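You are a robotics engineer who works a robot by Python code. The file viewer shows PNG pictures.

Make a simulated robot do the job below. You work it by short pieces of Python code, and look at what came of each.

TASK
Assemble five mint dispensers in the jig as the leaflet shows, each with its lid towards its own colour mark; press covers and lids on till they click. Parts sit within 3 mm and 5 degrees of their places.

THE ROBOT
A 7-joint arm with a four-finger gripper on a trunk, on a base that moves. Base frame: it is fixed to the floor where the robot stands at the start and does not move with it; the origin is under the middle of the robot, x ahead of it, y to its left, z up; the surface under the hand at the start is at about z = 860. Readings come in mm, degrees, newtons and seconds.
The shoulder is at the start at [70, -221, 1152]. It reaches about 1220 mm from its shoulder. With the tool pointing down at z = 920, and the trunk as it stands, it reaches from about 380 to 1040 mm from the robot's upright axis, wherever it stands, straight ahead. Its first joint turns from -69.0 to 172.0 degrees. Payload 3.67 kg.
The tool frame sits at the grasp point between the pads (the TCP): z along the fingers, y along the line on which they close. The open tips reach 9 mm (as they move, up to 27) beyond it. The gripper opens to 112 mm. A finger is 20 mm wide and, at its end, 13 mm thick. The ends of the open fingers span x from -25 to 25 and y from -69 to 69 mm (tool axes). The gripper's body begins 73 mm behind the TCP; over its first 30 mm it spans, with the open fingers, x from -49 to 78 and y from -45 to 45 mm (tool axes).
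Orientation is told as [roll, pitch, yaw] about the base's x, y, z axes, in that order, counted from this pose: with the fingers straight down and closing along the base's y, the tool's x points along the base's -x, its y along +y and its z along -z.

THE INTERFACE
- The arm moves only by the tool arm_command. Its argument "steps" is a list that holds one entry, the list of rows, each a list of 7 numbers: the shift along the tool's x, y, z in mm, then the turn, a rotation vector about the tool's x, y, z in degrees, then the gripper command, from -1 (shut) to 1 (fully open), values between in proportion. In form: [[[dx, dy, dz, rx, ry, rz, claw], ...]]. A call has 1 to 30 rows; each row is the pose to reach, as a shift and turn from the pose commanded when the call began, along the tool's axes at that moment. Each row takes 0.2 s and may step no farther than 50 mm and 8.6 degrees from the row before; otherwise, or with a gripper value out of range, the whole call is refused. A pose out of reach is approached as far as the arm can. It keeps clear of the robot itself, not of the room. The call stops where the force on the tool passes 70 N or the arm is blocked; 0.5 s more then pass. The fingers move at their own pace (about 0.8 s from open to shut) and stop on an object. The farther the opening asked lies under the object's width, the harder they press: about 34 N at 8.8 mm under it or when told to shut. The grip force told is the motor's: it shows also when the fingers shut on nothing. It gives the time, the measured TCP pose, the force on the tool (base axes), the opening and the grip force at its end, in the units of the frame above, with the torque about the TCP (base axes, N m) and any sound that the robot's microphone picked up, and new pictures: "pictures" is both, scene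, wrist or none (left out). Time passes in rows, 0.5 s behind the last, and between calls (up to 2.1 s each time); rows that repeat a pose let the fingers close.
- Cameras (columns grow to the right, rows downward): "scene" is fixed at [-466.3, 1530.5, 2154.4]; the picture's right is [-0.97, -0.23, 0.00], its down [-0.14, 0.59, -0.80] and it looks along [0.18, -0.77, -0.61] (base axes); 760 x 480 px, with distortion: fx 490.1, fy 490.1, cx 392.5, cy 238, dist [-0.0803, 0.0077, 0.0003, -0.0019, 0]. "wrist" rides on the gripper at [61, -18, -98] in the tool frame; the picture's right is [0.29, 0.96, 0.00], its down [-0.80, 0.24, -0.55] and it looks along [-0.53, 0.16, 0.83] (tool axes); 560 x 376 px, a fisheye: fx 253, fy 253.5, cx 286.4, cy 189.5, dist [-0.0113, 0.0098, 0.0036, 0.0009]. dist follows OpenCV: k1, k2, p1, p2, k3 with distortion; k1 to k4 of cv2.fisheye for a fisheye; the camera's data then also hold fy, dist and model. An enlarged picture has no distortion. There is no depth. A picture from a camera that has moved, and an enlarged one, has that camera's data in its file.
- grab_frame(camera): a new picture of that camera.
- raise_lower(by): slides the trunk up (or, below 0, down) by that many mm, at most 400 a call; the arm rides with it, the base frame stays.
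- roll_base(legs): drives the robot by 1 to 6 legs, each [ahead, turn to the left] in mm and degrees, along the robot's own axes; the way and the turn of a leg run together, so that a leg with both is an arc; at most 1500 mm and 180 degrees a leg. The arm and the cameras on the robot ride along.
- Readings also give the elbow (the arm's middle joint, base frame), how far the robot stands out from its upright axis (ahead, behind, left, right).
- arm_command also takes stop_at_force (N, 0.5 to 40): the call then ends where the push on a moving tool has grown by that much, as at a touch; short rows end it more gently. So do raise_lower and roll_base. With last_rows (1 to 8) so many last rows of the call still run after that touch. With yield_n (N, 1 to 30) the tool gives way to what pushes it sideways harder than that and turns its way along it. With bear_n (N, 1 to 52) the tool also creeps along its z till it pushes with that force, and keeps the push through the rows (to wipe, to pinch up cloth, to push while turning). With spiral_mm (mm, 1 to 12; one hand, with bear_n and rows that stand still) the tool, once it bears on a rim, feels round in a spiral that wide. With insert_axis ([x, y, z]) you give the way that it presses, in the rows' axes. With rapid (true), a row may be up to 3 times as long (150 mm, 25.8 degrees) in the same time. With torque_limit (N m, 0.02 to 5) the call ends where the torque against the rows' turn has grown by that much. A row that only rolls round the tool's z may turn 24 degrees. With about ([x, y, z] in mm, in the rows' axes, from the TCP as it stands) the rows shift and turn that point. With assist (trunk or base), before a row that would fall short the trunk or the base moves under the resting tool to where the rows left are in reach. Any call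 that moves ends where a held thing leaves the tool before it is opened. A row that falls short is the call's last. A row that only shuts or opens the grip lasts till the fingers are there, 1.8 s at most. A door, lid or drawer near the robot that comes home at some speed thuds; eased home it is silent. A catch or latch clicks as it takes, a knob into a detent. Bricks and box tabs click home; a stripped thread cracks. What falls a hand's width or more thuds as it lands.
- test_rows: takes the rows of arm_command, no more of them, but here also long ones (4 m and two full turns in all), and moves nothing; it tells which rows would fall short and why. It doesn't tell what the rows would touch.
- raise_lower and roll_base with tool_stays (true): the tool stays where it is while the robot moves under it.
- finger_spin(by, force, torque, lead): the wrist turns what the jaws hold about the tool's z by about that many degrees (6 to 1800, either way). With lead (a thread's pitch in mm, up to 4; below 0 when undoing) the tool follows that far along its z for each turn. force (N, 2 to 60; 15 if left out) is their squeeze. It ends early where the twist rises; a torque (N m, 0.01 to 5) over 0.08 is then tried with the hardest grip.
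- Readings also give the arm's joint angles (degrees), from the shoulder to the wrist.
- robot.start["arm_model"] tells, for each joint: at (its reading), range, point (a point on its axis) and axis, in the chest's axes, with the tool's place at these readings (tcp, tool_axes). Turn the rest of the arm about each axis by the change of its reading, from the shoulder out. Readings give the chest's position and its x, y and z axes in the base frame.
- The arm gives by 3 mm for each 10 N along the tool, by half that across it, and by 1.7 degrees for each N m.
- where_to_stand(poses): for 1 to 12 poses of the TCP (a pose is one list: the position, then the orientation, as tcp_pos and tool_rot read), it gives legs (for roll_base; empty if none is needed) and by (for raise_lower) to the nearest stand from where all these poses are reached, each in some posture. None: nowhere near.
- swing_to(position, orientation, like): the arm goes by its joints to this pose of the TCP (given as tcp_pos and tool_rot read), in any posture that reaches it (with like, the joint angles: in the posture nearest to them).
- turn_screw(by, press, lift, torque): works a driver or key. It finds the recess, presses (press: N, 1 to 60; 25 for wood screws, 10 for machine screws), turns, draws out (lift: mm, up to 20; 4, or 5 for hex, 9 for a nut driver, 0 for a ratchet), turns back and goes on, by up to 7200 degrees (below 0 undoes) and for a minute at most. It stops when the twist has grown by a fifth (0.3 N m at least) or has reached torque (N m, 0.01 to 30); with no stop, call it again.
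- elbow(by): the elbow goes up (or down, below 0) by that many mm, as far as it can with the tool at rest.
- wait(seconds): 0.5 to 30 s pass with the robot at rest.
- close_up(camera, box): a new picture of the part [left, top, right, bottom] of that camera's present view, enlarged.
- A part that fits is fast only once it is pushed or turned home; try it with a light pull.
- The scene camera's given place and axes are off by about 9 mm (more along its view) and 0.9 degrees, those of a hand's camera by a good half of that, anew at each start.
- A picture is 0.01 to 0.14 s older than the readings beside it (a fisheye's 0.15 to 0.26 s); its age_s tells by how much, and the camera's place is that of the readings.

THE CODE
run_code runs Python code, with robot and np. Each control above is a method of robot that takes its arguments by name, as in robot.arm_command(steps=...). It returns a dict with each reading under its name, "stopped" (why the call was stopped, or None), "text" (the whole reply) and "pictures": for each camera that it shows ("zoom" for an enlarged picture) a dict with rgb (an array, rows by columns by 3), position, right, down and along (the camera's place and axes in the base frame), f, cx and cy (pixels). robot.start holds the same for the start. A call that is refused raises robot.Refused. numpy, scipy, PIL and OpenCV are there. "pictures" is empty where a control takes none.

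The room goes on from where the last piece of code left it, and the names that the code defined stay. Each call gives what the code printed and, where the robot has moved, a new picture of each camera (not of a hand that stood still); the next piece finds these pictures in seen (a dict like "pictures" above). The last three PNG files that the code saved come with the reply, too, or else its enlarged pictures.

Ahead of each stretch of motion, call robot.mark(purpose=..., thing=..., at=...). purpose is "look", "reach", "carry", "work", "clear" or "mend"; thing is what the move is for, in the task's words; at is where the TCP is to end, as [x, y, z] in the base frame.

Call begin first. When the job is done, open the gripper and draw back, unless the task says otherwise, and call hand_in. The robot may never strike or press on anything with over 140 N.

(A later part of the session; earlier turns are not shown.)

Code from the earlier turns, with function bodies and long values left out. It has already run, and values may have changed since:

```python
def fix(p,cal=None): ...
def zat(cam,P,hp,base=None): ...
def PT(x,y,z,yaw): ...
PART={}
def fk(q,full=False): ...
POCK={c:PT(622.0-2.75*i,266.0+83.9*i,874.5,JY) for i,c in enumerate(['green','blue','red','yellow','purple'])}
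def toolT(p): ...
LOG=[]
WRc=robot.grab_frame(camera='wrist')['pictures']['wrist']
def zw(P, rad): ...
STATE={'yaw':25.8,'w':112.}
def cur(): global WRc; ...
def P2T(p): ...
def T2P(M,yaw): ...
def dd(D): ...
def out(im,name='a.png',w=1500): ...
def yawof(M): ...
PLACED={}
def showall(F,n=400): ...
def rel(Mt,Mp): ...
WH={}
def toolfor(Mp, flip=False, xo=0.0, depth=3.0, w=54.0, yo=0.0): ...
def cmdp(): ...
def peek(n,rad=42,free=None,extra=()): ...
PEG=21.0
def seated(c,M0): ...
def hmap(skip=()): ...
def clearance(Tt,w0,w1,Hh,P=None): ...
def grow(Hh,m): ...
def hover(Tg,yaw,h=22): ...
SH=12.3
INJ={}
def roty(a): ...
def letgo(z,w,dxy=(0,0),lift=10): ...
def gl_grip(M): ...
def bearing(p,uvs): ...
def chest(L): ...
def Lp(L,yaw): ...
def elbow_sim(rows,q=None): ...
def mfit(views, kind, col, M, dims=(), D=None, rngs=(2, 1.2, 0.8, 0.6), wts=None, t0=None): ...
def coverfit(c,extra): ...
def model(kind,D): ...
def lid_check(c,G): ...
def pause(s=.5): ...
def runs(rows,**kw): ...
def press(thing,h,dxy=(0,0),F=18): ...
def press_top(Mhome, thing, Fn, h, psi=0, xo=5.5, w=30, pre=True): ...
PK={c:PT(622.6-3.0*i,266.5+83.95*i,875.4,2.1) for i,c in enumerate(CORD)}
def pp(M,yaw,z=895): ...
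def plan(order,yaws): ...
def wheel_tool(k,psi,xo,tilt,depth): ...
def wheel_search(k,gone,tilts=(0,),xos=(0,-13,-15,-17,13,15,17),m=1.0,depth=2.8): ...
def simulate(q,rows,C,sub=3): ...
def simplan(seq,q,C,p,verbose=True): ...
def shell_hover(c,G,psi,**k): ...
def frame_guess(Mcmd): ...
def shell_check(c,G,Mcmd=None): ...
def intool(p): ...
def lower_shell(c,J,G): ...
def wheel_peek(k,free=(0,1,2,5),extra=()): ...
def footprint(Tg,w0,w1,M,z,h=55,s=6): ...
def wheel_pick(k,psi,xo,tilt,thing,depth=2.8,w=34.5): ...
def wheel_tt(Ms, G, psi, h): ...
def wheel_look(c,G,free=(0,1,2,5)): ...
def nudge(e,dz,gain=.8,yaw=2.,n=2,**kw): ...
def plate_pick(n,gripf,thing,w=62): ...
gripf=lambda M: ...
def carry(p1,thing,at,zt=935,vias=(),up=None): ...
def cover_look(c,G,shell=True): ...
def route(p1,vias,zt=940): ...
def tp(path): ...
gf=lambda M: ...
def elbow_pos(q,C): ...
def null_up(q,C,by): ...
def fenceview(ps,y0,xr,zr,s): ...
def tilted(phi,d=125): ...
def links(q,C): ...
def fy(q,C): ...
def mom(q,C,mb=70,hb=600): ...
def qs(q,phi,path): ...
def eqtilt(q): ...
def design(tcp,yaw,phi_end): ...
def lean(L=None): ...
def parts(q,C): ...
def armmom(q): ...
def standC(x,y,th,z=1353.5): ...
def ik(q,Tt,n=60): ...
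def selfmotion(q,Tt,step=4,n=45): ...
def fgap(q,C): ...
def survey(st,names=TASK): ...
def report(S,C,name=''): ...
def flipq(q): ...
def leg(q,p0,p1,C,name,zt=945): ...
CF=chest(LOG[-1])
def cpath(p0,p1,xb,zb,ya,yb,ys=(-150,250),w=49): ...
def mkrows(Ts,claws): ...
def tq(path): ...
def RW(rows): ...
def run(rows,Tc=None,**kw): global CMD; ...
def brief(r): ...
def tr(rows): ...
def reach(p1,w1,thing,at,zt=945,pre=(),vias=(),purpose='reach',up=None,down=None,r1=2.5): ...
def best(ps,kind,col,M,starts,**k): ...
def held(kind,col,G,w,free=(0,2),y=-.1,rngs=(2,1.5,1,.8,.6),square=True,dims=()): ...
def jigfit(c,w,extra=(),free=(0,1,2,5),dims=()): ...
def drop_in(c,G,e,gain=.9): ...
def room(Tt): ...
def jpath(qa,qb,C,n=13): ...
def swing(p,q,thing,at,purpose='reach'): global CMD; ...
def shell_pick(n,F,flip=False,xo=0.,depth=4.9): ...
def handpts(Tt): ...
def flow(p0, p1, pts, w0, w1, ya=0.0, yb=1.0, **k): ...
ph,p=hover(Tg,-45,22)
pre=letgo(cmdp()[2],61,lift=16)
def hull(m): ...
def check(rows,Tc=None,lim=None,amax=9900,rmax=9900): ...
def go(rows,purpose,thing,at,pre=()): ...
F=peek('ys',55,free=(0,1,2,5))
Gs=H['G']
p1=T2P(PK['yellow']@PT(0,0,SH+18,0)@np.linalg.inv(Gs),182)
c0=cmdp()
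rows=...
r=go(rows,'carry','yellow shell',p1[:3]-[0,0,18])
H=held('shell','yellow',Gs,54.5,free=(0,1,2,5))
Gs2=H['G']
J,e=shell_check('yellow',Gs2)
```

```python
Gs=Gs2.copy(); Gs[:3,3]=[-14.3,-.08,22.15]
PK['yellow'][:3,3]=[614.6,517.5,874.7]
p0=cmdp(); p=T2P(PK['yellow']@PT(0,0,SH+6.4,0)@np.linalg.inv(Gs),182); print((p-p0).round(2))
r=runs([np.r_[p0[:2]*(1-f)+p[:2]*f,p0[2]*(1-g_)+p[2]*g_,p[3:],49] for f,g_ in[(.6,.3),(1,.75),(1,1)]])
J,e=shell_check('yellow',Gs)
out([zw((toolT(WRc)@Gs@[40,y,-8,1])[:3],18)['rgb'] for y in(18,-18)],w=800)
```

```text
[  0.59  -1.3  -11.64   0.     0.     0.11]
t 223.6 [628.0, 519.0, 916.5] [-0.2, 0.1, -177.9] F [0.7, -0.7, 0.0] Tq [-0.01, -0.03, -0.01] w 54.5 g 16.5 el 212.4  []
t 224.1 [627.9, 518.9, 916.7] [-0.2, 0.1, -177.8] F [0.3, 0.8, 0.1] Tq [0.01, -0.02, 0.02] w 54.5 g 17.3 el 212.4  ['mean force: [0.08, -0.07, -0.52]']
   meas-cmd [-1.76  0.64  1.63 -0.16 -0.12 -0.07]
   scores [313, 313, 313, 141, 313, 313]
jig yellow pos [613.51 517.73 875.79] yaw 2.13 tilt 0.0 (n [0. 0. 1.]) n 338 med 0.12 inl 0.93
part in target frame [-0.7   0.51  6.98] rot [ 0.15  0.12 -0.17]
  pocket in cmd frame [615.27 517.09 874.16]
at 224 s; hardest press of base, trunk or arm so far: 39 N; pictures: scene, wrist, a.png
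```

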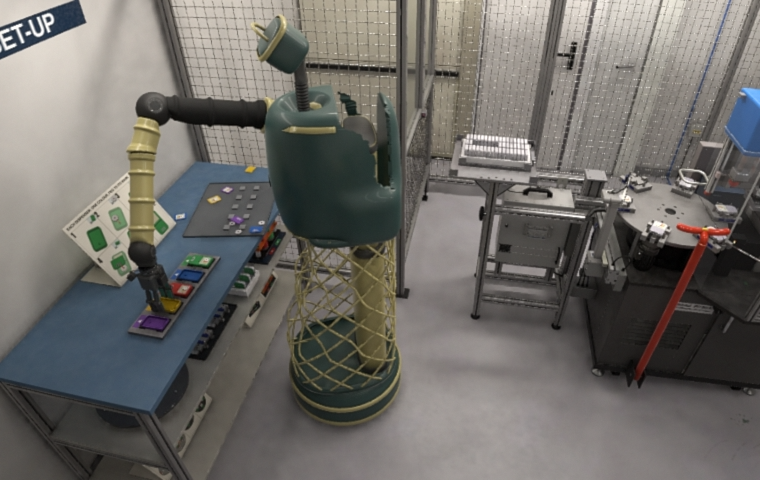

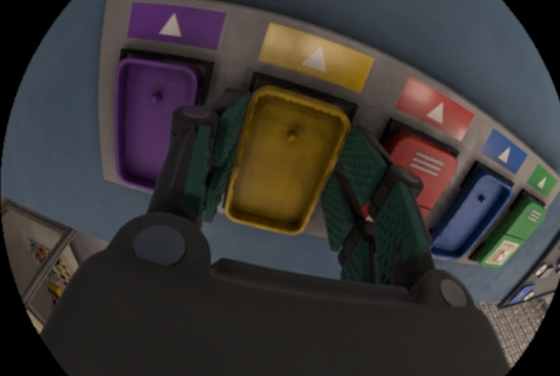

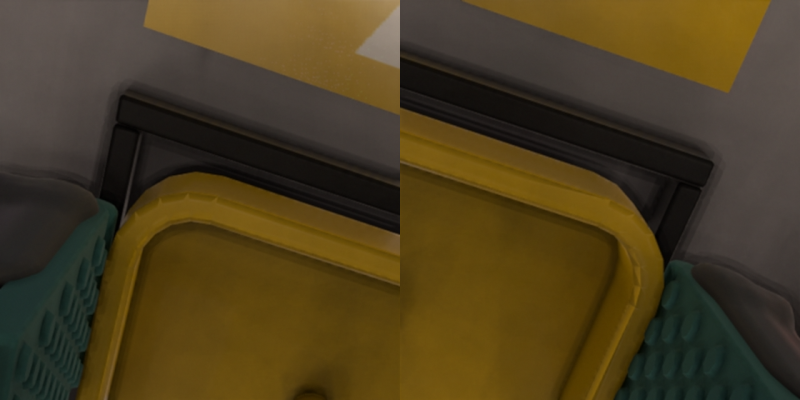

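```python
r,J,e=drop_in('yellow',Gs,e,gain=.95)
out([zw((toolT(WRc)@Gs@[40,y,-8,1])[:3],18)['rgb'] for y in(18,-18)],w=800)
```

```text
t 225.4 [629.1, 518.7, 909.4] [-0.1, 0.0, -177.9] F [-0.8, 0.6, 3.9] Tq [-0.06, 0.04, -0.08] w 54.5 g 16.6 el 211.5  []
t 225.9 [629.2, 518.7, 909.4] [-0.1, 0.0, -177.9] F [-1.0, -0.3, 3.9] Tq [-0.06, -0.02, -0.01] w 54.5 g 16.9 el 211.5  ['mean force: [-1.37, -0.93, 4.17]']
   meas-cmd [ 0.32  0.32  2.41 -0.06 -0.09 -0.04]
   scores [309, 309, 300, 184, 158, 309]
jig yellow pos [615.16 517.16 875.18] yaw 2.15 tilt 0.0 (n [0. 0. 1.]) n 350 med 0.13 inl 0.88
part in target frame [0.42 0.22 0.37] rot [ 0.06  0.09 -0.16]
  pocket in cmd frame [614.84 516.84 872.78]
at 226 s; hardest press of base, trunk or arm so far: 39 N; pictures: scene, wrist, a.png
```

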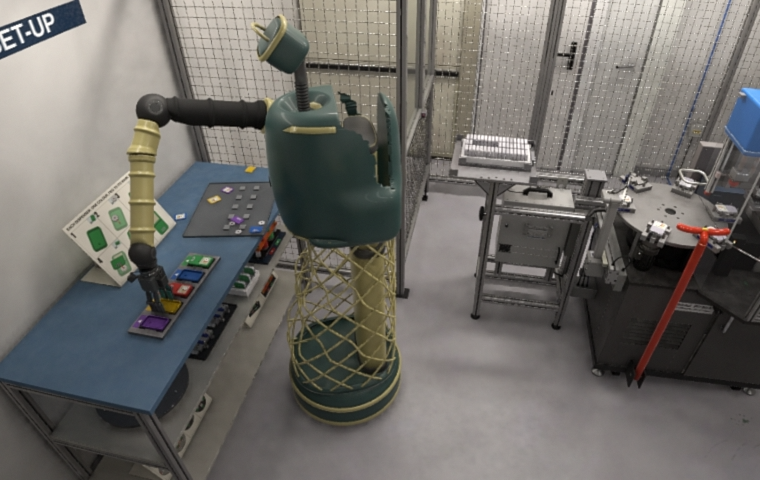

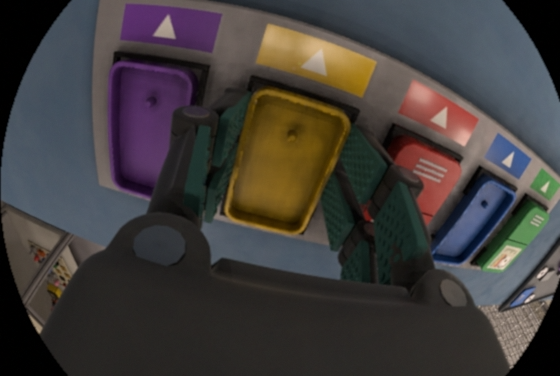

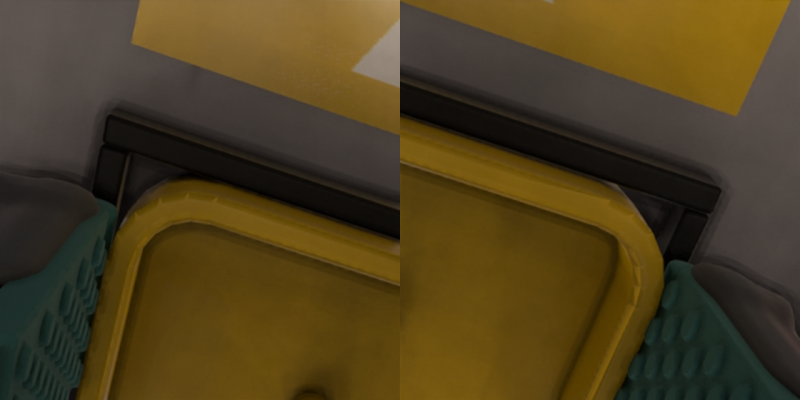

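```python
INJ['yellow']=PT(.4,.2,SH,-.15); PK['yellow'][:3,3]=[614.8,517.3,874.5]; PLACED['yellow']=PK['yellow']@INJ['yellow']
for d in(80,100,120):
    st=(126-d*np.cos(np.radians(24)),70-d*np.sin(np.radians(24)),24.1); survey(tuple(np.round(st)),['yl','pc','bc','Ppu','Ppu+','A','C','bl','pl'])
C2=standC(35,29,24.1); q=np.array(LOG[-1]['joint angles']); p_=T2P(C2@fk(q,True)[0],182)
for n,t in[('A',(575,48,896,98)),('Ppu',(632,621,913,98)),('pc',(793,-265,891,74)),('Ppu',(597,603,913,2)),('pl',(620,-41,895,74)),('Ppu',(640,603,913,182)),('B',(622,-28,893,229)),('Pbl',(630,340,913,182)),('bc',(895,-18,889,120)),('Pbl',(600,351,913,182)),('bl',(510,2,892,105)),('Pbl',(648,351,913,2)),('C',(520,-38,893,36)),('Pye',(650,519,913,2)),('yc',(813,-172,891,-36)),('Pye',(595,519,913,2)),('yl',(777,-476,889,0)),('Pye',(642,519,913,2))]:
    q,p_=leg(q,p_,np.array([*t[:3],0,0,t[3]],float),C2,n)
```

```text
(np.float64(53.0), np.float64(37.0), np.float64(24.0)) yl 57,102 g93 n31 | pc 71,81 g264 n47 | bc 90,57 g463 n71 | Ppu 91,-7 g747 n18 | Ppu+ 93,-6 g746 n19 | A 74,33 g598 n71 | C lim 3 | bl lim 4 | pl 73,49 g486 n67
(np.float64(35.0), np.float64(29.0), np.float64(24.0)) yl 59,101 g95 n30 | pc 73,81 g264 n47 | bc 92,57 g457 n70 | Ppu 92,-7 g741 n18 | Ppu+ 94,-6 g740 n19 | A 75,34 g588 n72 | C 70,44 g512 n63 | bl 71,36 g566 n66 | pl 74,49 g481 n68
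(np.float64(16.0), np.float64(21.0), np.float64(24.0)) yl 61,101 g98 n30 | pc 75,80 g264 n48 | bc 93,57 g458 n69 | Ppu 94,-7 g730 n17 | Ppu+ 96,-6 g731 n18 | A 76,34 g576 n73 | C 71,43 g509 n65 | bl 72,37 g557 n69 | pl 76,48 g479 n68
A     15 gap 617 max ahead 8541 right 3062 over hull -2276 end q [122.  -9.  -3. 130. -43.  11. -25.] least margin j2 11
Ppu   17 gap 612 max ahead 9286 right 3086 over hull -1864 end q [102. -23.  31.  58. -35. -50. -21.] least margin j2 0
pc    24 gap 167 max ahead 9286 right 8836 over hull -1013 end q [128.  43. -10. 106. -54. -20. -40.] least margin j2 0
Ppu   24 gap 168 max ahead 9011 right 8836 over hull -1013 end q [105. -23.  32.  66. -36. -46.  79.] least margin j2 0
pl    19 gap 525 max ahead 9011 right 3812 over hull -1989 end q [118. -11. -18. 128. -68.  22.  18.] least margin j2 0
Ppu   19 gap 593 max ahead 9244 right 3584 over hull -1747 end q [ 109.  -23.   17.   70. -164.   33.   36.] least margin j2 0
B     18 gap 481 max ahead 9244 right 4891 over hull -1747 end q [ 122.    9.   -4.  128. -164.   -6.  -51.] least margin j2 0
Pbl   13 gap 481 max ahead 8225 right 4891 over hull -2003 end q [ 122.  -23.    9.  102. -164.   18.   31.] least margin j2 0
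bc    15 gap 527 max ahead 9348 right 5168 over hull -124 end q [ 113.    4.  -15.   90. -151.   26.   48.] least margin j2 0
Pbl   15 gap 527 max ahead 9348 right 5168 over hull -124 end q [ 123.  -23.   12.  104. -164.   16.   33.] least margin j2 0
bl    14 gap 470 max ahead 8063 right 4572 over hull -2555 end q [ 119.   12.    6.  138. -149.  -22.   62.] least margin j2 0
Pbl   17 gap 470 max ahead 8260 right 4572 over hull -2414 end q [ 122.  -23.    6.  103. -126.   15.  172.] least margin j2 0
C     14 gap 469 max ahead 8260 right 4818 over hull -2414 end q [ 120.   11.   -0.  139. -164.  -20.  143.] least margin j2 0
Pye   17 gap 469 max ahead 8672 right 4818 over hull -2191 end q [ 117.  -23.   14.   90. -125.   11.  172.] least margin j2 0
yc    20 gap 468 max ahead 8672 right 5916 over hull -778 end q [ 114.    4.  -29.  105. -114.   27.  160.] least margin j2 0
Pye   20 gap 468 max ahead 8494 right 5916 over hull -778 end q [ 118.  -23.   19.   95. -123.    5.  172.] least margin j2 0
yl    26 gap 128 max ahead 8323 right 9908 over hull -406 end q [ 125.   41.  -34.   97. -156.   21.  131.] least margin j2 0
Pye   26 gap 128 max ahead 8621 right 9908 over hull -406 end q [ 117.  -23.   14.   91. -124.   11.  172.] least margin j2 0
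at 226 s; hardest press of base, trunk or arm so far: 39 N; pictures: none, as the robot has not moved
```

```python
pre=letgo(cmdp()[2]+1.2,61,lift=14); q_=pre[-1].copy(); q_[2]=938; pre.append(q_); q_=q_.copy(); q_[2]=946; pre.append(q_)
robot.mark(purpose='clear',thing='yellow shell',at=[float(v) for v in q_[:3]]); r=run(pre)
m0=np.r_[r['tcp_pos'],r['tool_rot']]; pm0=cur()[1]; b0=np.array(r['robot x, y, heading']); c0=chest(r)
robot.mark(purpose='reach',thing='wheel',at=[575.,48.,896.])
r=robot.roll_base(legs=[[-105,0]]); brief(r); lean(); b1=np.array(r['robot x, y, heading']); m1_=np.r_[r['tcp_pos'],r['tool_rot']]; pm1=cur()[1]; c1=chest(r)
print(b0,b1,'chest yaw change',yawof(c1)-yawof(c0),(c1-c0)[:3,3]); print(cmdp().round(2)); print(m0,pm0.round(2)); print(m1_,pm1.round(2))
out([zat('scene',PK['yellow'][:3,3],25)['rgb']],w=600)
```

```text
t 228.5 [629.2, 518.4, 946.6] [-0.2, 0.0, -177.9] F [-0.5, 0.8, -0.2] Tq [0.01, 0.0, -0.01] w 62.8 g 0.1 el 202.6  []
t 230.2 [533.5, 476.4, 944.2] [-0.1, 0.1, -177.7] F [0.7, 0.0, 0.7] Tq [0.0, 0.0, 0.0] w 62.8 g 0.1 el 161.2  []
lean right -0.00 ahead 0.05 q [113.1, -10.9, 39.8, 93.9, -58.2, -38.7, -79.9]
[127.1  66.2  24.1] [30.1 26.6 24.2] chest yaw change 0.06166688285949817 [-97.4 -43.6  -1. ]
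[629.58 517.52 946.     0.     0.   182.27]
[ 629.2  518.4  946.6   -0.2    0.  -177.9] [629.31 518.36 944.56  -0.17  -0.01 182.2 ]
[ 533.5  476.4  944.2   -0.1    0.1 -177.7] [532.85 476.13 944.97  -0.12  -0.01 182.26]
at 230 s; hardest press of base, trunk or arm so far: 39 N; pictures: scene, wrist, a.png
```

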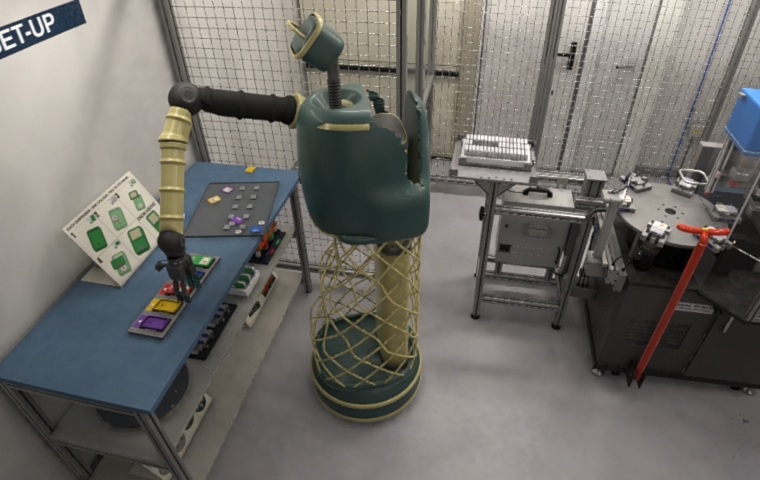

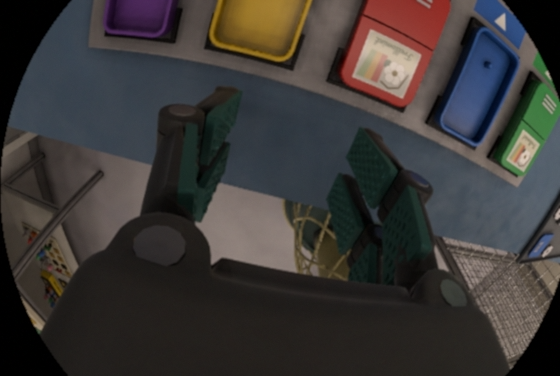

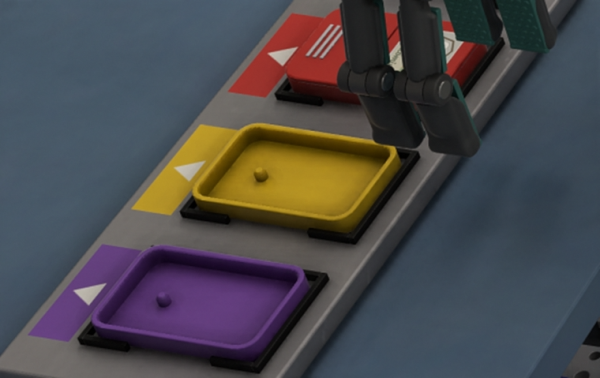

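```python
CMD=P2T(np.array([533.5,475.4,946,0,0,182.35])); STATE['yaw']=182.35; CF=chest(LOG[-1])
Tg=wheel_tool('A',99,18.5,-10,2.8); ph,p=hover(Tg,99,18)
rows=flow(cmdp(),ph,[(548,300,948),(568,120,942),ph[:3]+[-1,6,12]],63,34.5,0,.95,r0=2); print(len(rows))
r=go(rows,'reach','wheel',p)
F=wheel_peek('A'); rel(WH['A'],F['M'])
WH['A']=F['M']; Tg=wheel_tool('A',99,18.5,-10,2.8)
out([showall(F,450)[0],footprint(Tg,34.5,27,PT(*WH['A'][:3,3],99),0,45,5)],w=1000)
```

```text
13
check 14 gap 533 max ahead 8516 right 4074 over hull -2258 end q [124.   3.  -1. 131. -44.  13. -35.] least margin j2 12
   leaflet 243 wall 460 low 883
t 233.3 [574.9, 44.4, 914.1] [-0.3, -10.4, 98.7] F [0.0, -0.5, 0.0] Tq [0.02, -0.02, -0.01] w 34.3 g 0.0 el 7.8  []
t 233.8 [575.0, 44.5, 914.2] [-0.3, -10.3, 98.8] F [-0.3, 0.3, 0.1] Tq [0.0, 0.02, -0.01] w 34.3 g 0.0 el 11.6  ['mean force: [-0.1, 0.26, 0.27]']
   meas-cmd [ 1.38 -0.46  0.89 -0.12 -0.51 -0.22]
A pos [577.68  36.33 869.6 ] yaw -14.75 tilt 0.0 (n [0. 0. 1.]) n 132 med 0.04 inl 0.98
part in target frame [0.93 1.52 0.44] rot [0. 0. 0.]
at 234 s; hardest press of base, trunk or arm so far: 39 N; pictures: scene, wrist, a.png
```

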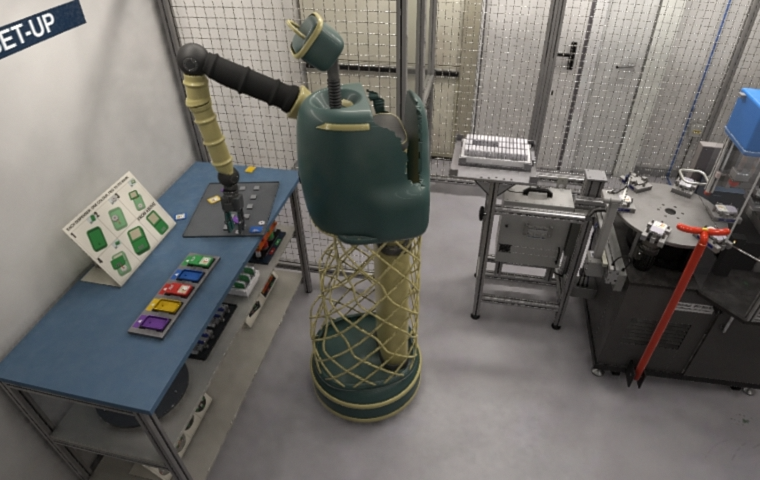

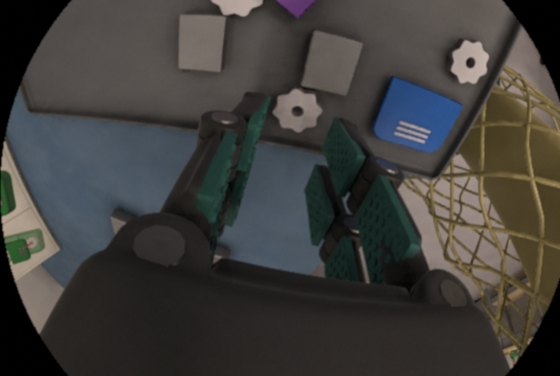

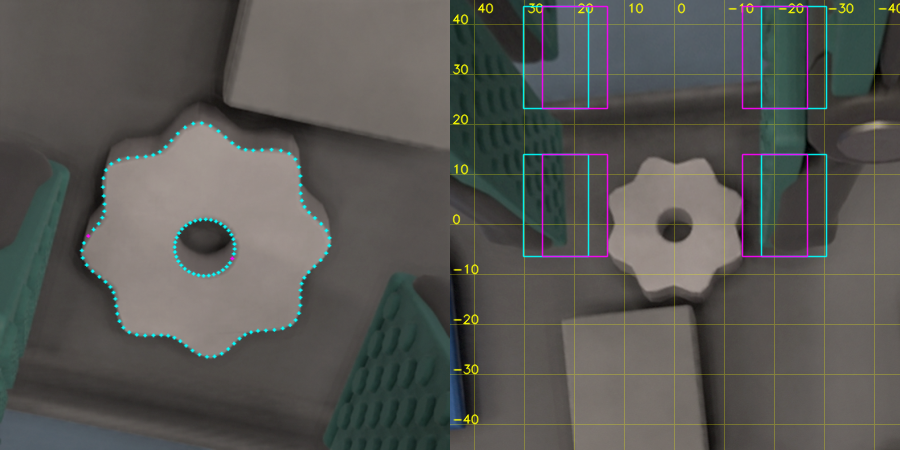

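```python
Fb=peek('bl',40,free=(0,1,2,5)); Fc=wheel_peek('C'); dW=WH['A'][:3,3]-[576.4,35.1,869.2]
pic_bl=[fix(zw(PART['bl'][:3,3]+[0,y,0],60)) for y in(20,-40)]; bl_fit=Fb['M'].copy(); C_fit=Fc['M'].copy()
H=wheel_pick('A',99,17.3,-10,'wheel',depth=2.7); Gw=H['G']
out(showall(H,450),w=600)
```

```text
bl pos [510.35   2.73 869.86] yaw 105.04 tilt 0.0 (n [0. 0. 1.]) n 140 med 0.03 inl 0.98
C pos [506.37 -47.25 869.48] yaw 13.53 tilt 0.0 (n [0. 0. 1.]) n 132 med 0.03 inl 1.00
move [ -0.39   3.59 -18.29   0.     0.     0.  ] 4
t 234.8 [574.7, 49.1, 896.3] [-0.2, -10.4, 98.8] F [0.2, -1.3, 5.3] Tq [0.05, 0.14, 0.01] w 34.3 g 0.0 el 26.1  []
t 235.3 [574.7, 49.2, 896.2] [-0.2, -10.4, 98.8] F [-0.3, -0.7, 2.4] Tq [0.0, 0.01, 0.04] w 34.5 g 0.0 el 25.0  ['mean force: [0.15, -1.17, 4.54]']
   meas-cmd [-0.72  0.67 -0.09  0.03 -0.5  -0.19]
A pos [576.95  36.3  867.88] yaw -14.77 tilt 0.0 (n [0. 0. 1.]) n 132 med 0.04 inl 0.95
trim [ 1.37 -1.16 -0.74  0.    0.    0.  ]
t 236.2 [572.9, 48.6, 896.7] [0.0, -9.9, 98.7] F [-1.2, 1.6, 7.7] Tq [-0.02, 0.18, 0.0] w 27.0 g 13.1 el 25.7  ['mean force: [-2.17, 0.81, 8.5]']
t 236.7 [573.1, 48.5, 896.7] [0.1, -9.9, 98.7] F [-1.0, 0.1, 8.1] Tq [-0.01, 0.17, -0.01] w 27.0 g 13.2 el 25.7  ['mean force: [-2.08, 0.95, 8.63]']
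   meas-cmd [-1.19 -0.89  2.03  0.19 -0.   -0.31]
in hand: pos [19.27  0.05 25.01] x-axis [ 0.3594 -0.931  -0.0636] normal [-0.1742  0.     -0.9847] n 108 med 0.04 inl 0.95
in hand: pos [19.27  0.06 25.03] x-axis [ 0.3596 -0.9309 -0.0635] normal [-0.1738  0.     -0.9848] n 108 med 0.04 inl 0.95
in hand: pos [19.26  0.06 25.05] x-axis [ 0.3596 -0.931  -0.0633] normal [-0.1733  0.     -0.9849] n 108 med 0.04 inl 0.96
at 237 s; hardest press of base, trunk or arm so far: 39 N; pictures: scene, wrist, a.png
```

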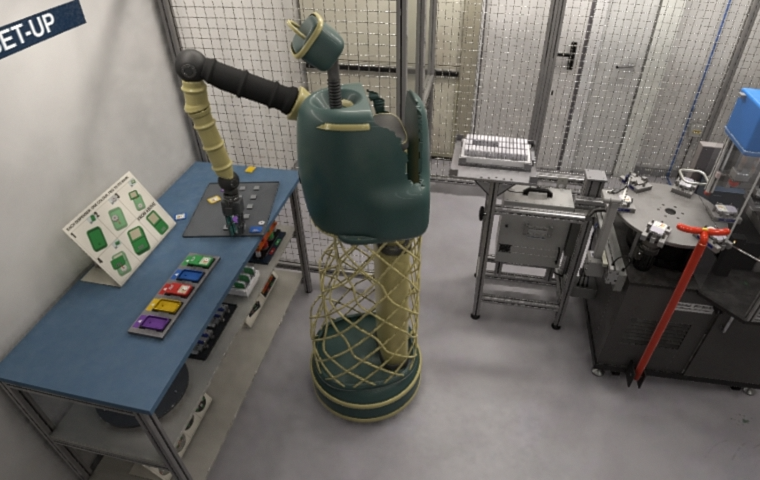

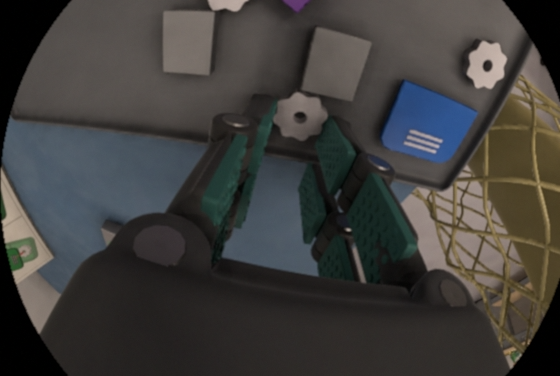

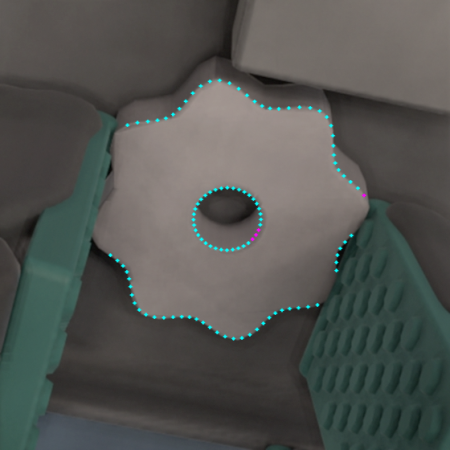

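```python
Ms=PK['purple']@INJ['purple']; Tt=wheel_tt(Ms,Gw,99,9); p1=T2P(Tt,99); print(p1.round(1))
c0=cmdp(); w=STATE['w']; rows=flow(c0,p1,[c0[:3]+[0,0,12],c0[:3]+[0,8,34],(590,200,945),(618,480,945),p1[:3]+[-1,-12,16]],w,w,.1,.9,r0=3,r1=2.5); print(len(rows),np.array(rows)[:4,:3].round(1).tolist())
r=go(rows,'carry','wheel',p1[:3]-[0,0,8.5]); print(r['grip_width'])
for c in('green','red','blue','yellow'): PLACED[c]=frame_guess(PK[c])@INJ[c]
H,S,e=wheel_look('purple',Gw,free=range(6)); Gw=H['G']
out([showall(H,400)[0]]+showall(S,400),w=1200)
```

```text
[629.9 617.7 926.8   0.  -10.   99. ]
16 [[575.7, 48.7, 902.4], [576.0, 56.9, 922.4], [579.3, 92.9, 932.1], [583.7, 137.3, 937.9]]
check 17 gap 534 max ahead 9296 right 4000 over hull -1749 end q [106. -20.  31.  66. -30. -37. -26.] least margin j2 3
   leaflet 205 wall 407 low 871
t 240.4 [629.1, 619.5, 927.5] [0.0, -10.1, 98.8] F [0.6, 1.2, -0.4] Tq [0.01, 0.03, 0.01] w 27.0 g 13.1 el 214.6  []
t 240.9 [629.5, 619.5, 927.2] [0.0, -10.1, 98.8] F [-0.6, -0.3, 0.3] Tq [-0.02, 0.0, -0.02] w 27.0 g 13.2 el 214.6  ['mean force: [-0.18, -0.26, 0.07]']
   meas-cmd [-1.74  0.21  0.36 -0.06 -0.2  -0.27]
27.0
in hand: pos [19.17  0.12 25.38] x-axis [ 0.36   -0.9304 -0.0682] normal [-0.1674  0.0075 -0.9859] n 106 med 0.02 inl 0.96
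   scores [136, 136, 136, 96, 65, 138]
jig purple pos [609.88 601.64 875.49] yaw 1.97 tilt 0.0 (n [0. 0. 1.]) n 140 med 0.09 inl 0.99
shell purple pos [609.69 602.   887.79] yaw 1.86 tilt 0.0 (n [0. 0. 1.]) n 107 med 0.08 inl 0.92
 shell in pocket part in target frame [-0.18  0.36 12.3 ] rot [ 0.    0.   -0.11]
 wheel part in target frame [-0.36  1.02 11.03] rot [  0.65  -0.34 -14.64]
 tips over rim 8.40  pocket in cmd frame [611.63 601.44 875.13]
at 241 s; hardest press of base, trunk or arm so far: 39 N; pictures: scene, wrist, a.png
```

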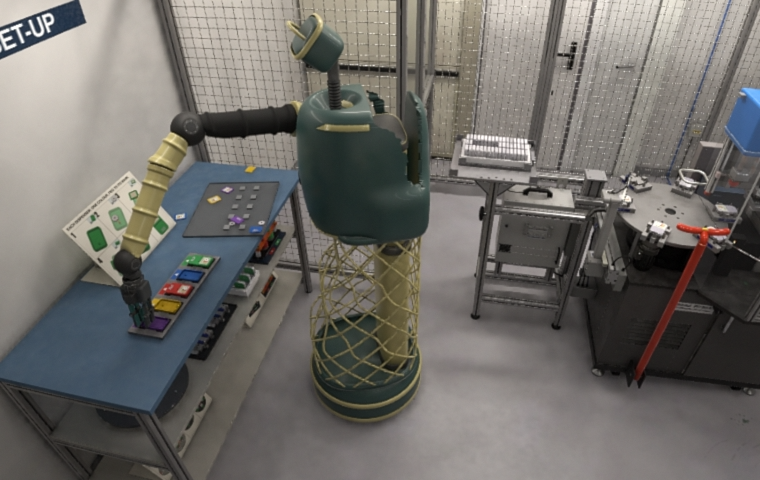

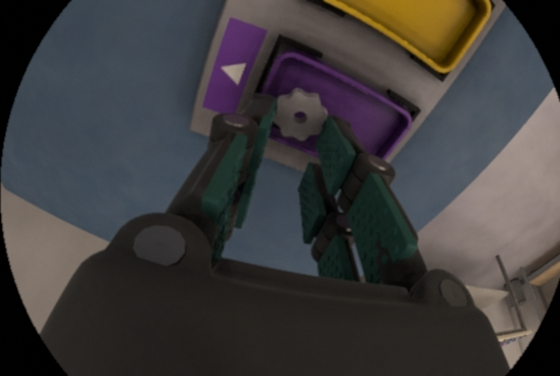

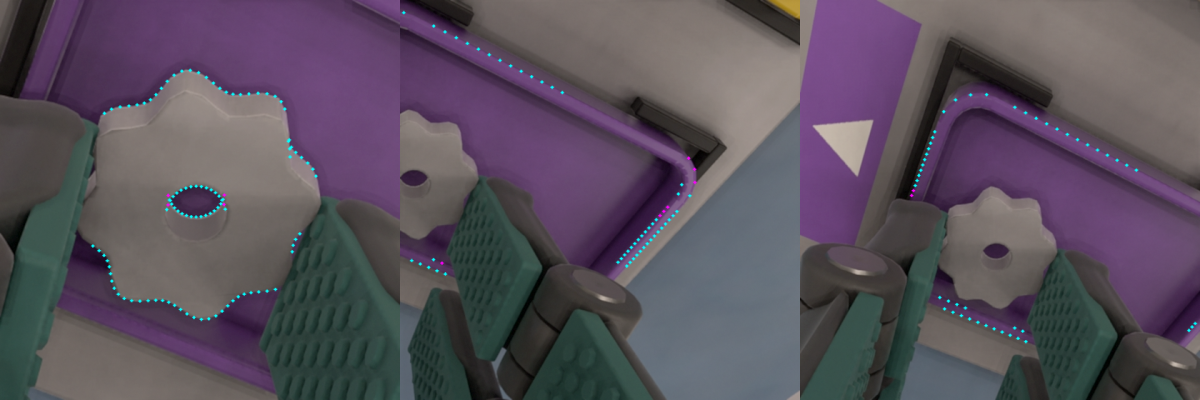

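```python
PK['purple'][:3,3]=[611.5,601.7,874.9]
r=nudge(e,6.4,gain=.8)
H,S,e=wheel_look('purple',Gw); Gw=H['G']
out([showall(H,400)[0]],w=400)
```

```text
nudge [ 0.32 -0.81 -6.4 ]
t 241.7 [629.5, 618.2, 920.3] [0.0, -10.1, 98.8] F [-0.4, 0.3, 0.5] Tq [-0.04, 0.01, 0.02] w 27.0 g 12.8 el 214.7  []
t 242.2 [629.5, 618.3, 920.3] [0.0, -10.1, 98.8] F [-0.2, -0.5, -0.1] Tq [0.0, -0.05, -0.01] w 27.0 g 13.1 el 214.7  ['mean force: [0.25, 0.04, 0.15]']
   meas-cmd [-1.08  1.34 -0.45  0.01 -0.33 -0.21]
in hand: pos [19.16  0.11 25.41] x-axis [ 0.3606 -0.9302 -0.0683] normal [-0.1674  0.0075 -0.9859] n 106 med 0.02 inl 0.96
   scores [136, 97, 136, 106, 103, 68]
jig purple pos [609.91 603.24 874.4 ] yaw 2.08 tilt 0.0 (n [0. 0. 1.]) n 149 med 0.09 inl 0.91
shell purple pos [609.59 603.61 886.7 ] yaw 1.99 tilt 0.0 (n [0. 0. 1.]) n 120 med 0.07 inl 0.94
 shell in pocket part in target frame [-0.31  0.39 12.3 ] rot [ 0.    0.   -0.09]
 wheel part in target frame [ 0.66 -0.26  4.85] rot [  0.75  -0.24 -14.72]
 tips over rim 2.24  pocket in cmd frame [610.99 601.9  874.85]
at 242 s; hardest press of base, trunk or arm so far: 39 N; pictures: scene, wrist, a.png
```

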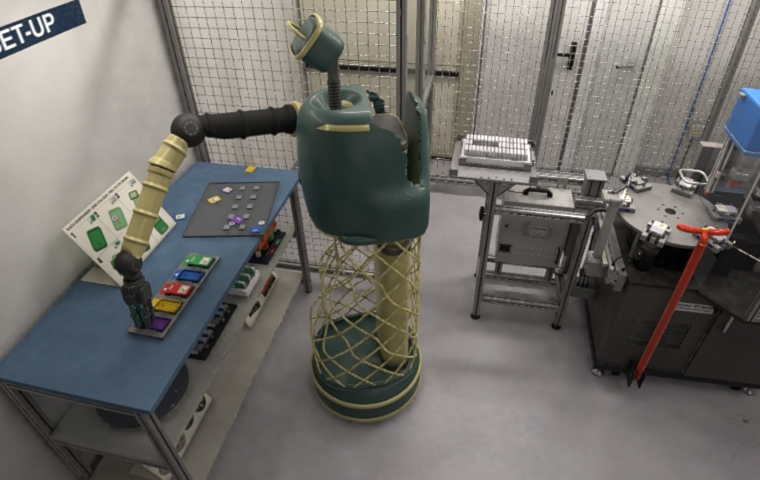

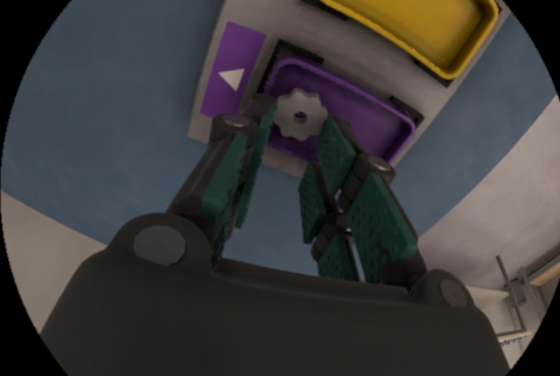

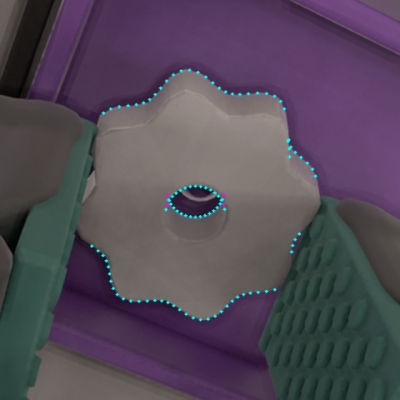

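```python
r=nudge(e,2.0,gain=.7)
H,S,e=wheel_look('purple',Gw); Gw=H['G']
out([showall(H,400)[0]],w=400)
```

```text
nudge [-0.47  0.17 -2.  ]
t 242.6 [629.6, 617.5, 919.9] [0.0, -10.1, 98.8] F [-0.1, -0.3, 0.2] Tq [-0.03, 0.01, 0.01] w 27.0 g 13.2 el 217.2  []
t 243.1 [629.7, 617.6, 919.9] [0.0, -10.1, 98.8] F [0.3, 0.4, 0.1] Tq [0.05, -0.03, -0.02] w 27.0 g 13.2 el 217.2  ['mean force: [0.09, -0.07, 0.53]']
   meas-cmd [-1.11  1.05  1.61  0.   -0.23 -0.26]
in hand: pos [19.15  0.11 25.41] x-axis [ 0.3606 -0.9302 -0.0683] normal [-0.1674  0.0075 -0.9859] n 106 med 0.02 inl 0.96
   scores [132, 132, 132, 101, 97, 64]
jig purple pos [610.25 603.14 875.71] yaw 2.06 tilt 0.0 (n [0. 0. 1.]) n 150 med 0.10 inl 0.88
shell purple pos [610.12 603.57 888.01] yaw 1.89 tilt 0.0 (n [0. 0. 1.]) n 113 med 0.05 inl 0.96
 shell in pocket part in target frame [-0.11  0.44 12.3 ] rot [ 0.    0.   -0.17]
 wheel part in target frame [-0.37 -0.31  3.62] rot [  0.66  -0.28 -14.68]
 tips over rim 1.02  pocket in cmd frame [611.36 602.09 874.1 ]
at 243 s; hardest press of base, trunk or arm so far: 39 N; pictures: scene, wrist, a.png
```

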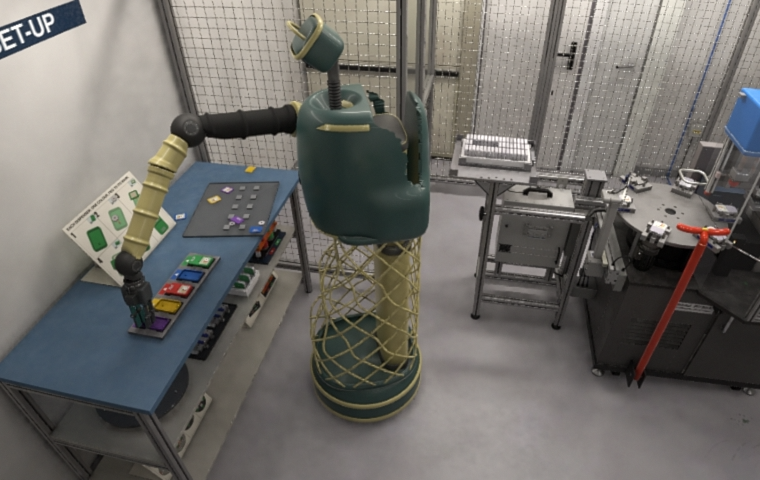

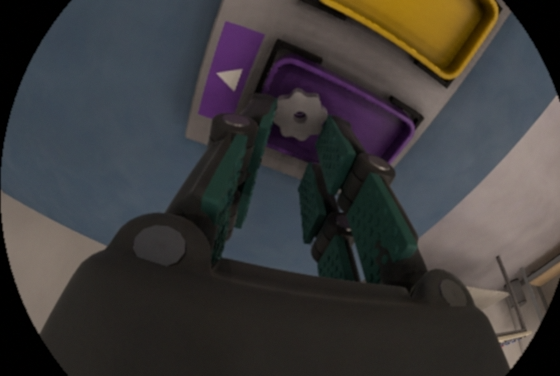

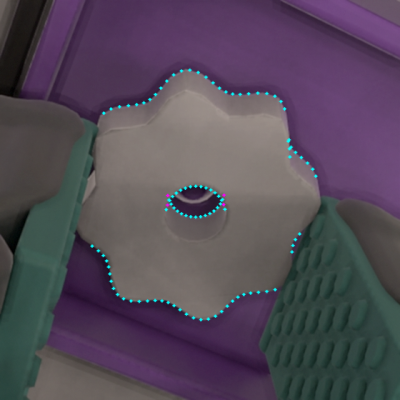

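```python
p=cmdp(); p[2]-=.4
robot.mark(purpose='clear',thing='wheel',at=[float(v) for v in p[:3]+[0,0,8]])
r=runs([np.r_[p,22.5],np.r_[p,34],np.r_[p,34],np.r_[p+[0,0,8,0,0,0],36]])
POCK['purple']=frame_guess(PK['purple']); J=jigfit('purple',36); PLACED['purple']=J['M']@INJ['purple']
F=seated('purple',PLACED['purple']@PT(PEG,0,-4.4,-14.7))
out([showall(F,400)[0]],w=400)
```

```text
t 244.8 [630.3, 617.0, 926.5] [-0.1, -10.0, 98.8] F [-0.1, 0.7, 0.0] Tq [0.01, 0.04, -0.02] w 35.9 g 0.2 el 217.3  []
t 245.3 [630.2, 617.1, 926.5] [-0.1, -10.0, 98.8] F [0.5, -0.2, 0.6] Tq [-0.02, 0.02, 0.01] w 35.9 g 0.0 el 217.3  ['mean force: [-0.26, -0.03, -0.01]']
   meas-cmd [ 0.08 -1.01  0.7  -0.1  -0.09 -0.25]
   scores [137, 90, 137, 93, 90, 60]
jig purple pos [611.22 601.33 875.41] yaw 2.06 tilt 0.0 (n [0. 0. 1.]) n 139 med 0.06 inl 0.99
wheel pos [632.9  602.95 883.93] yaw -15.42 tilt 0.1 (n [0.002 0.001 1.   ]) n 126 med 0.03 inl 0.93
part in target frame [ 0.83  0.47 -3.78] rot [ -0.05   0.09 -17.3 ]
at 245 s; hardest press of base, trunk or arm so far: 39 N; pictures: scene, wrist, a.png
```

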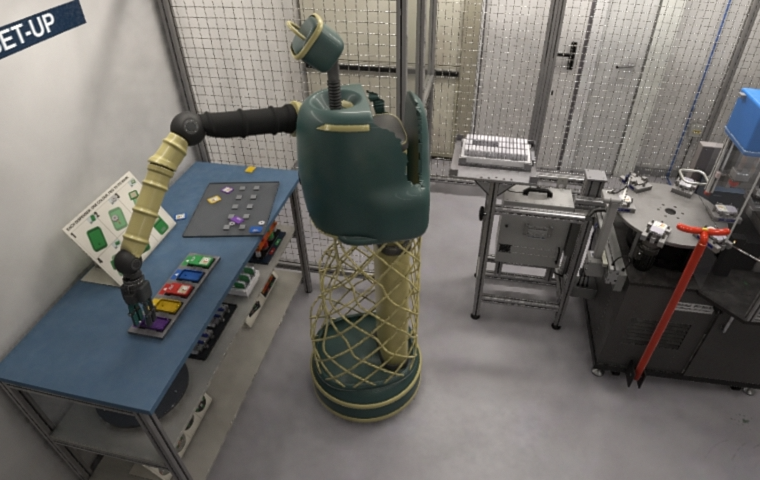

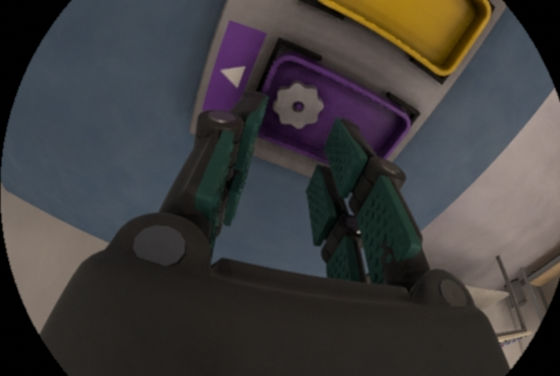

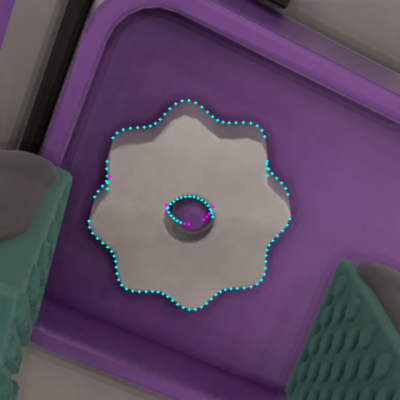

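```python
PART['pc'][:2,3]=[793.0,-264.5]; PART['yc'][:2,3]=[813.2,-171.3]; PART['bc'][:2,3]=[900.5,-13.1]
Hh=grow(hmap(['pc']),1.5)
for xo in(0,4,7): print(xo,clearance(toolfor(PART['pc'],False,xo,2.8),62,54,Hh))
gf=lambda M: toolfor(M,False,4,2.8)
Tg=gf(PART['pc']); ph,p=hover(Tg,74,20); c0=cmdp()
rows=flow(c0,ph,[c0[:3]+[2,-10,14],(660,450,952),(760,-100,950),ph[:3]+[-4,20,18]],36,62,.03,.95,r0=2,r1=3.5); print(len(rows),tr(rows)); report(elbow_sim(rows+[np.r_[p,62]]),CF)
```

```text
0 (np.float64(3.1000000000000227), array([-25.3       ,  27.        ,  25.69200309]))
4 (np.float64(3.1000000000000227), array([-25.3       ,  27.        ,  25.69200309]))
7 (np.float64(3.1000000000000227), array([-25.3       ,  27.        ,  25.69200309]))
22 every row is in reach
      24 gap 173 max ahead 9342 right 8767 over hull -1013 end q [128.  42. -10. 105. -52. -20. -41.] least margin j2 5
at 245 s; hardest press of base, trunk or arm so far: 39 N; pictures: scene, wrist
```

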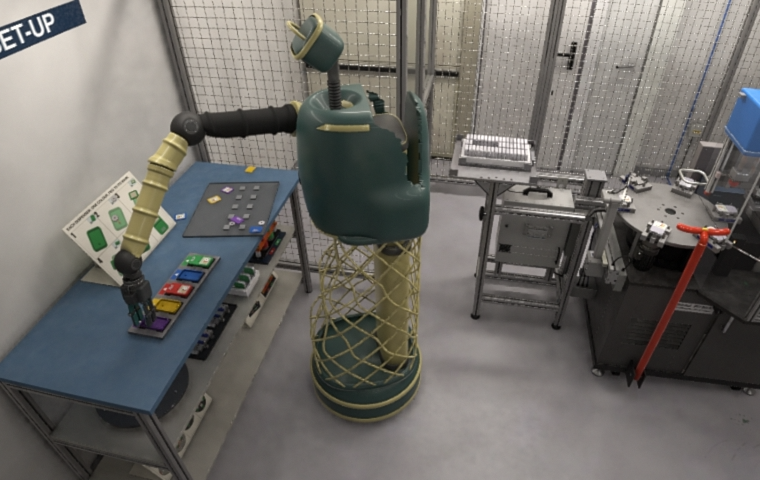

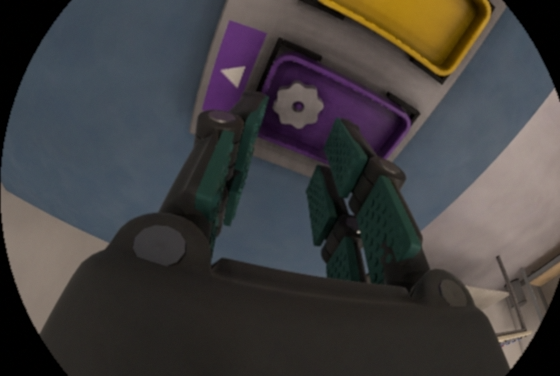

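```python
r=go(rows,'reach','purple cover',p); lean(); print(armmom(r['joint angles']).round(),round(fgap(r['joint angles'],chest(r))))
F=peek('pc',40,free=(0,1,2,5)); rel(PART['pc'],F['M']); assert F['inl']>.75
out(showall(F,400),w=400)
```

```text
check 23 gap 173 max ahead 9342 right 8767 over hull -1057 end q [130.  42. -11. 106. -51. -21. -41.] least margin j2 5
   leaflet 118 wall 272 low 885
t 250.7 [793.2, -259.3, 911.7] [-0.2, -0.1, 73.4] F [-0.2, -0.5, -0.8] Tq [-0.02, 0.01, -0.04] w 62.6 g 0.1 el -342.3  []
t 251.2 [793.0, -259.9, 911.3] [-0.2, -0.1, 73.4] F [0.0, -0.2, 0.5] Tq [0.03, 0.0, 0.02] w 62.6 g 0.0 el -337.6  ['mean force: [0.06, -0.08, -0.02]']
   meas-cmd [ 0.37  0.02 -0.85 -0.14 -0.27 -0.31]
lean right 0.04 ahead 0.02 q [129.9, 42.0, -10.8, 106.2, -51.1, -20.7, -40.9]
[6834. 8752.] 174
pc pos [ 794.25 -265.34  870.58] yaw 73.76 tilt 0.0 (n [0. 0. 1.]) n 175 med 0.09 inl 0.98
part in target frame [-0.46 -1.44  1.58] rot [0.   0.   0.02]
at 251 s; hardest press of base, trunk or arm so far: 39 N; pictures: scene, wrist, a.png
```

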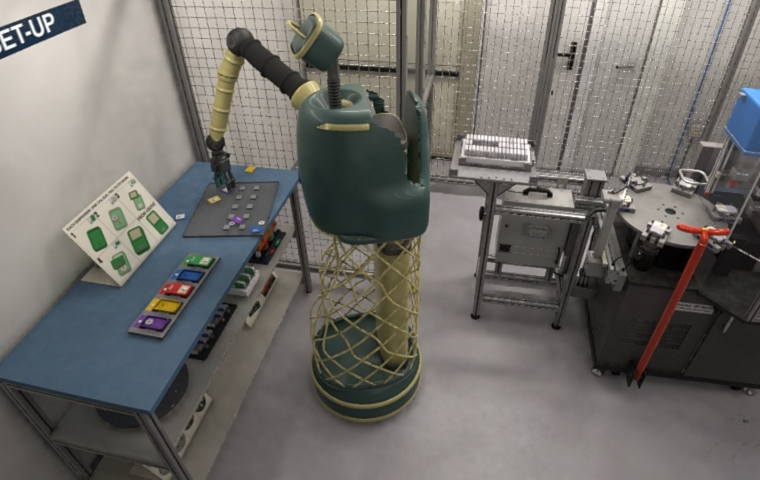

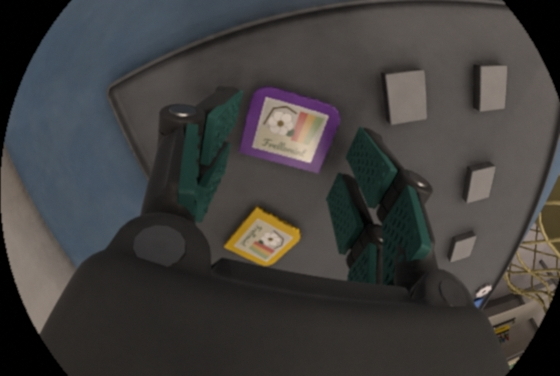

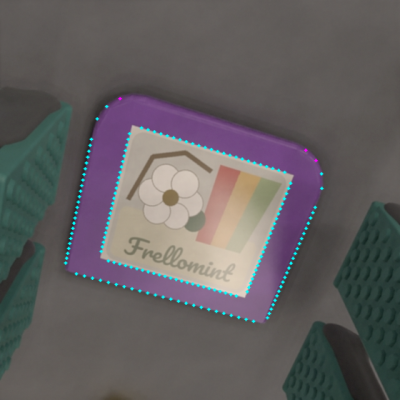

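```python
PART['pc']=F['M']
H=plate_pick('pc',gf,'purple cover'); Gc=H['G']
out(showall(H,300),w=1200)
```

```text
move [  0.88  -0.86 -17.56   0.     0.     0.02] 4
t 252.4 [792.2, -261.1, 892.5] [-0.2, -0.1, 73.4] F [0.2, -0.7, 0.6] Tq [-0.01, 0.02, 0.02] w 62.6 g 0.1 el -335.7  []
t 252.9 [792.4, -261.0, 892.7] [-0.2, -0.1, 73.4] F [0.2, -0.4, -0.4] Tq [0.01, -0.01, 0.01] w 62.6 g 0.0 el -335.7  ['mean force: [-0.3, 0.27, 0.1]']
   meas-cmd [-2.86  1.36 -0.33 -0.17 -0.33 -0.31]
pc pos [ 792.58 -264.57  870.88] yaw 73.86 tilt 0.0 (n [0. 0. 1.]) n 174 med 0.03 inl 0.98
trim [ 1.55 -0.57 -0.23  0.    0.    0.11]
t 253.8 [795.7, -261.5, 892.9] [0.1, -0.2, 73.9] F [0.6, -0.4, 1.9] Tq [0.02, 0.02, 0.01] w 54.1 g 26.6 el -339.7  ['mean force: [-0.26, -0.06, 1.55]']
t 254.3 [795.6, -261.5, 892.9] [0.0, -0.2, 73.9] F [0.1, -0.8, 1.5] Tq [0.05, -0.04, 0.0] w 54.1 g 25.9 el -338.6  ['mean force: [0.29, 0.02, 1.63]']
   meas-cmd [-1.65  2.04 -0.13 -0.06 -0.36  0.01]
planned [ 4.    0.   22.89] [ 0.  0. -1.]
held: pos [ 4.45 -0.11 24.05] x-axis [-1.     -0.0023  0.0053] normal [-0.0054  0.0116 -0.9999] n 250 med 0.06 inl 0.98
at 254 s; hardest press of base, trunk or arm so far: 39 N; pictures: scene, wrist, a.png
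```

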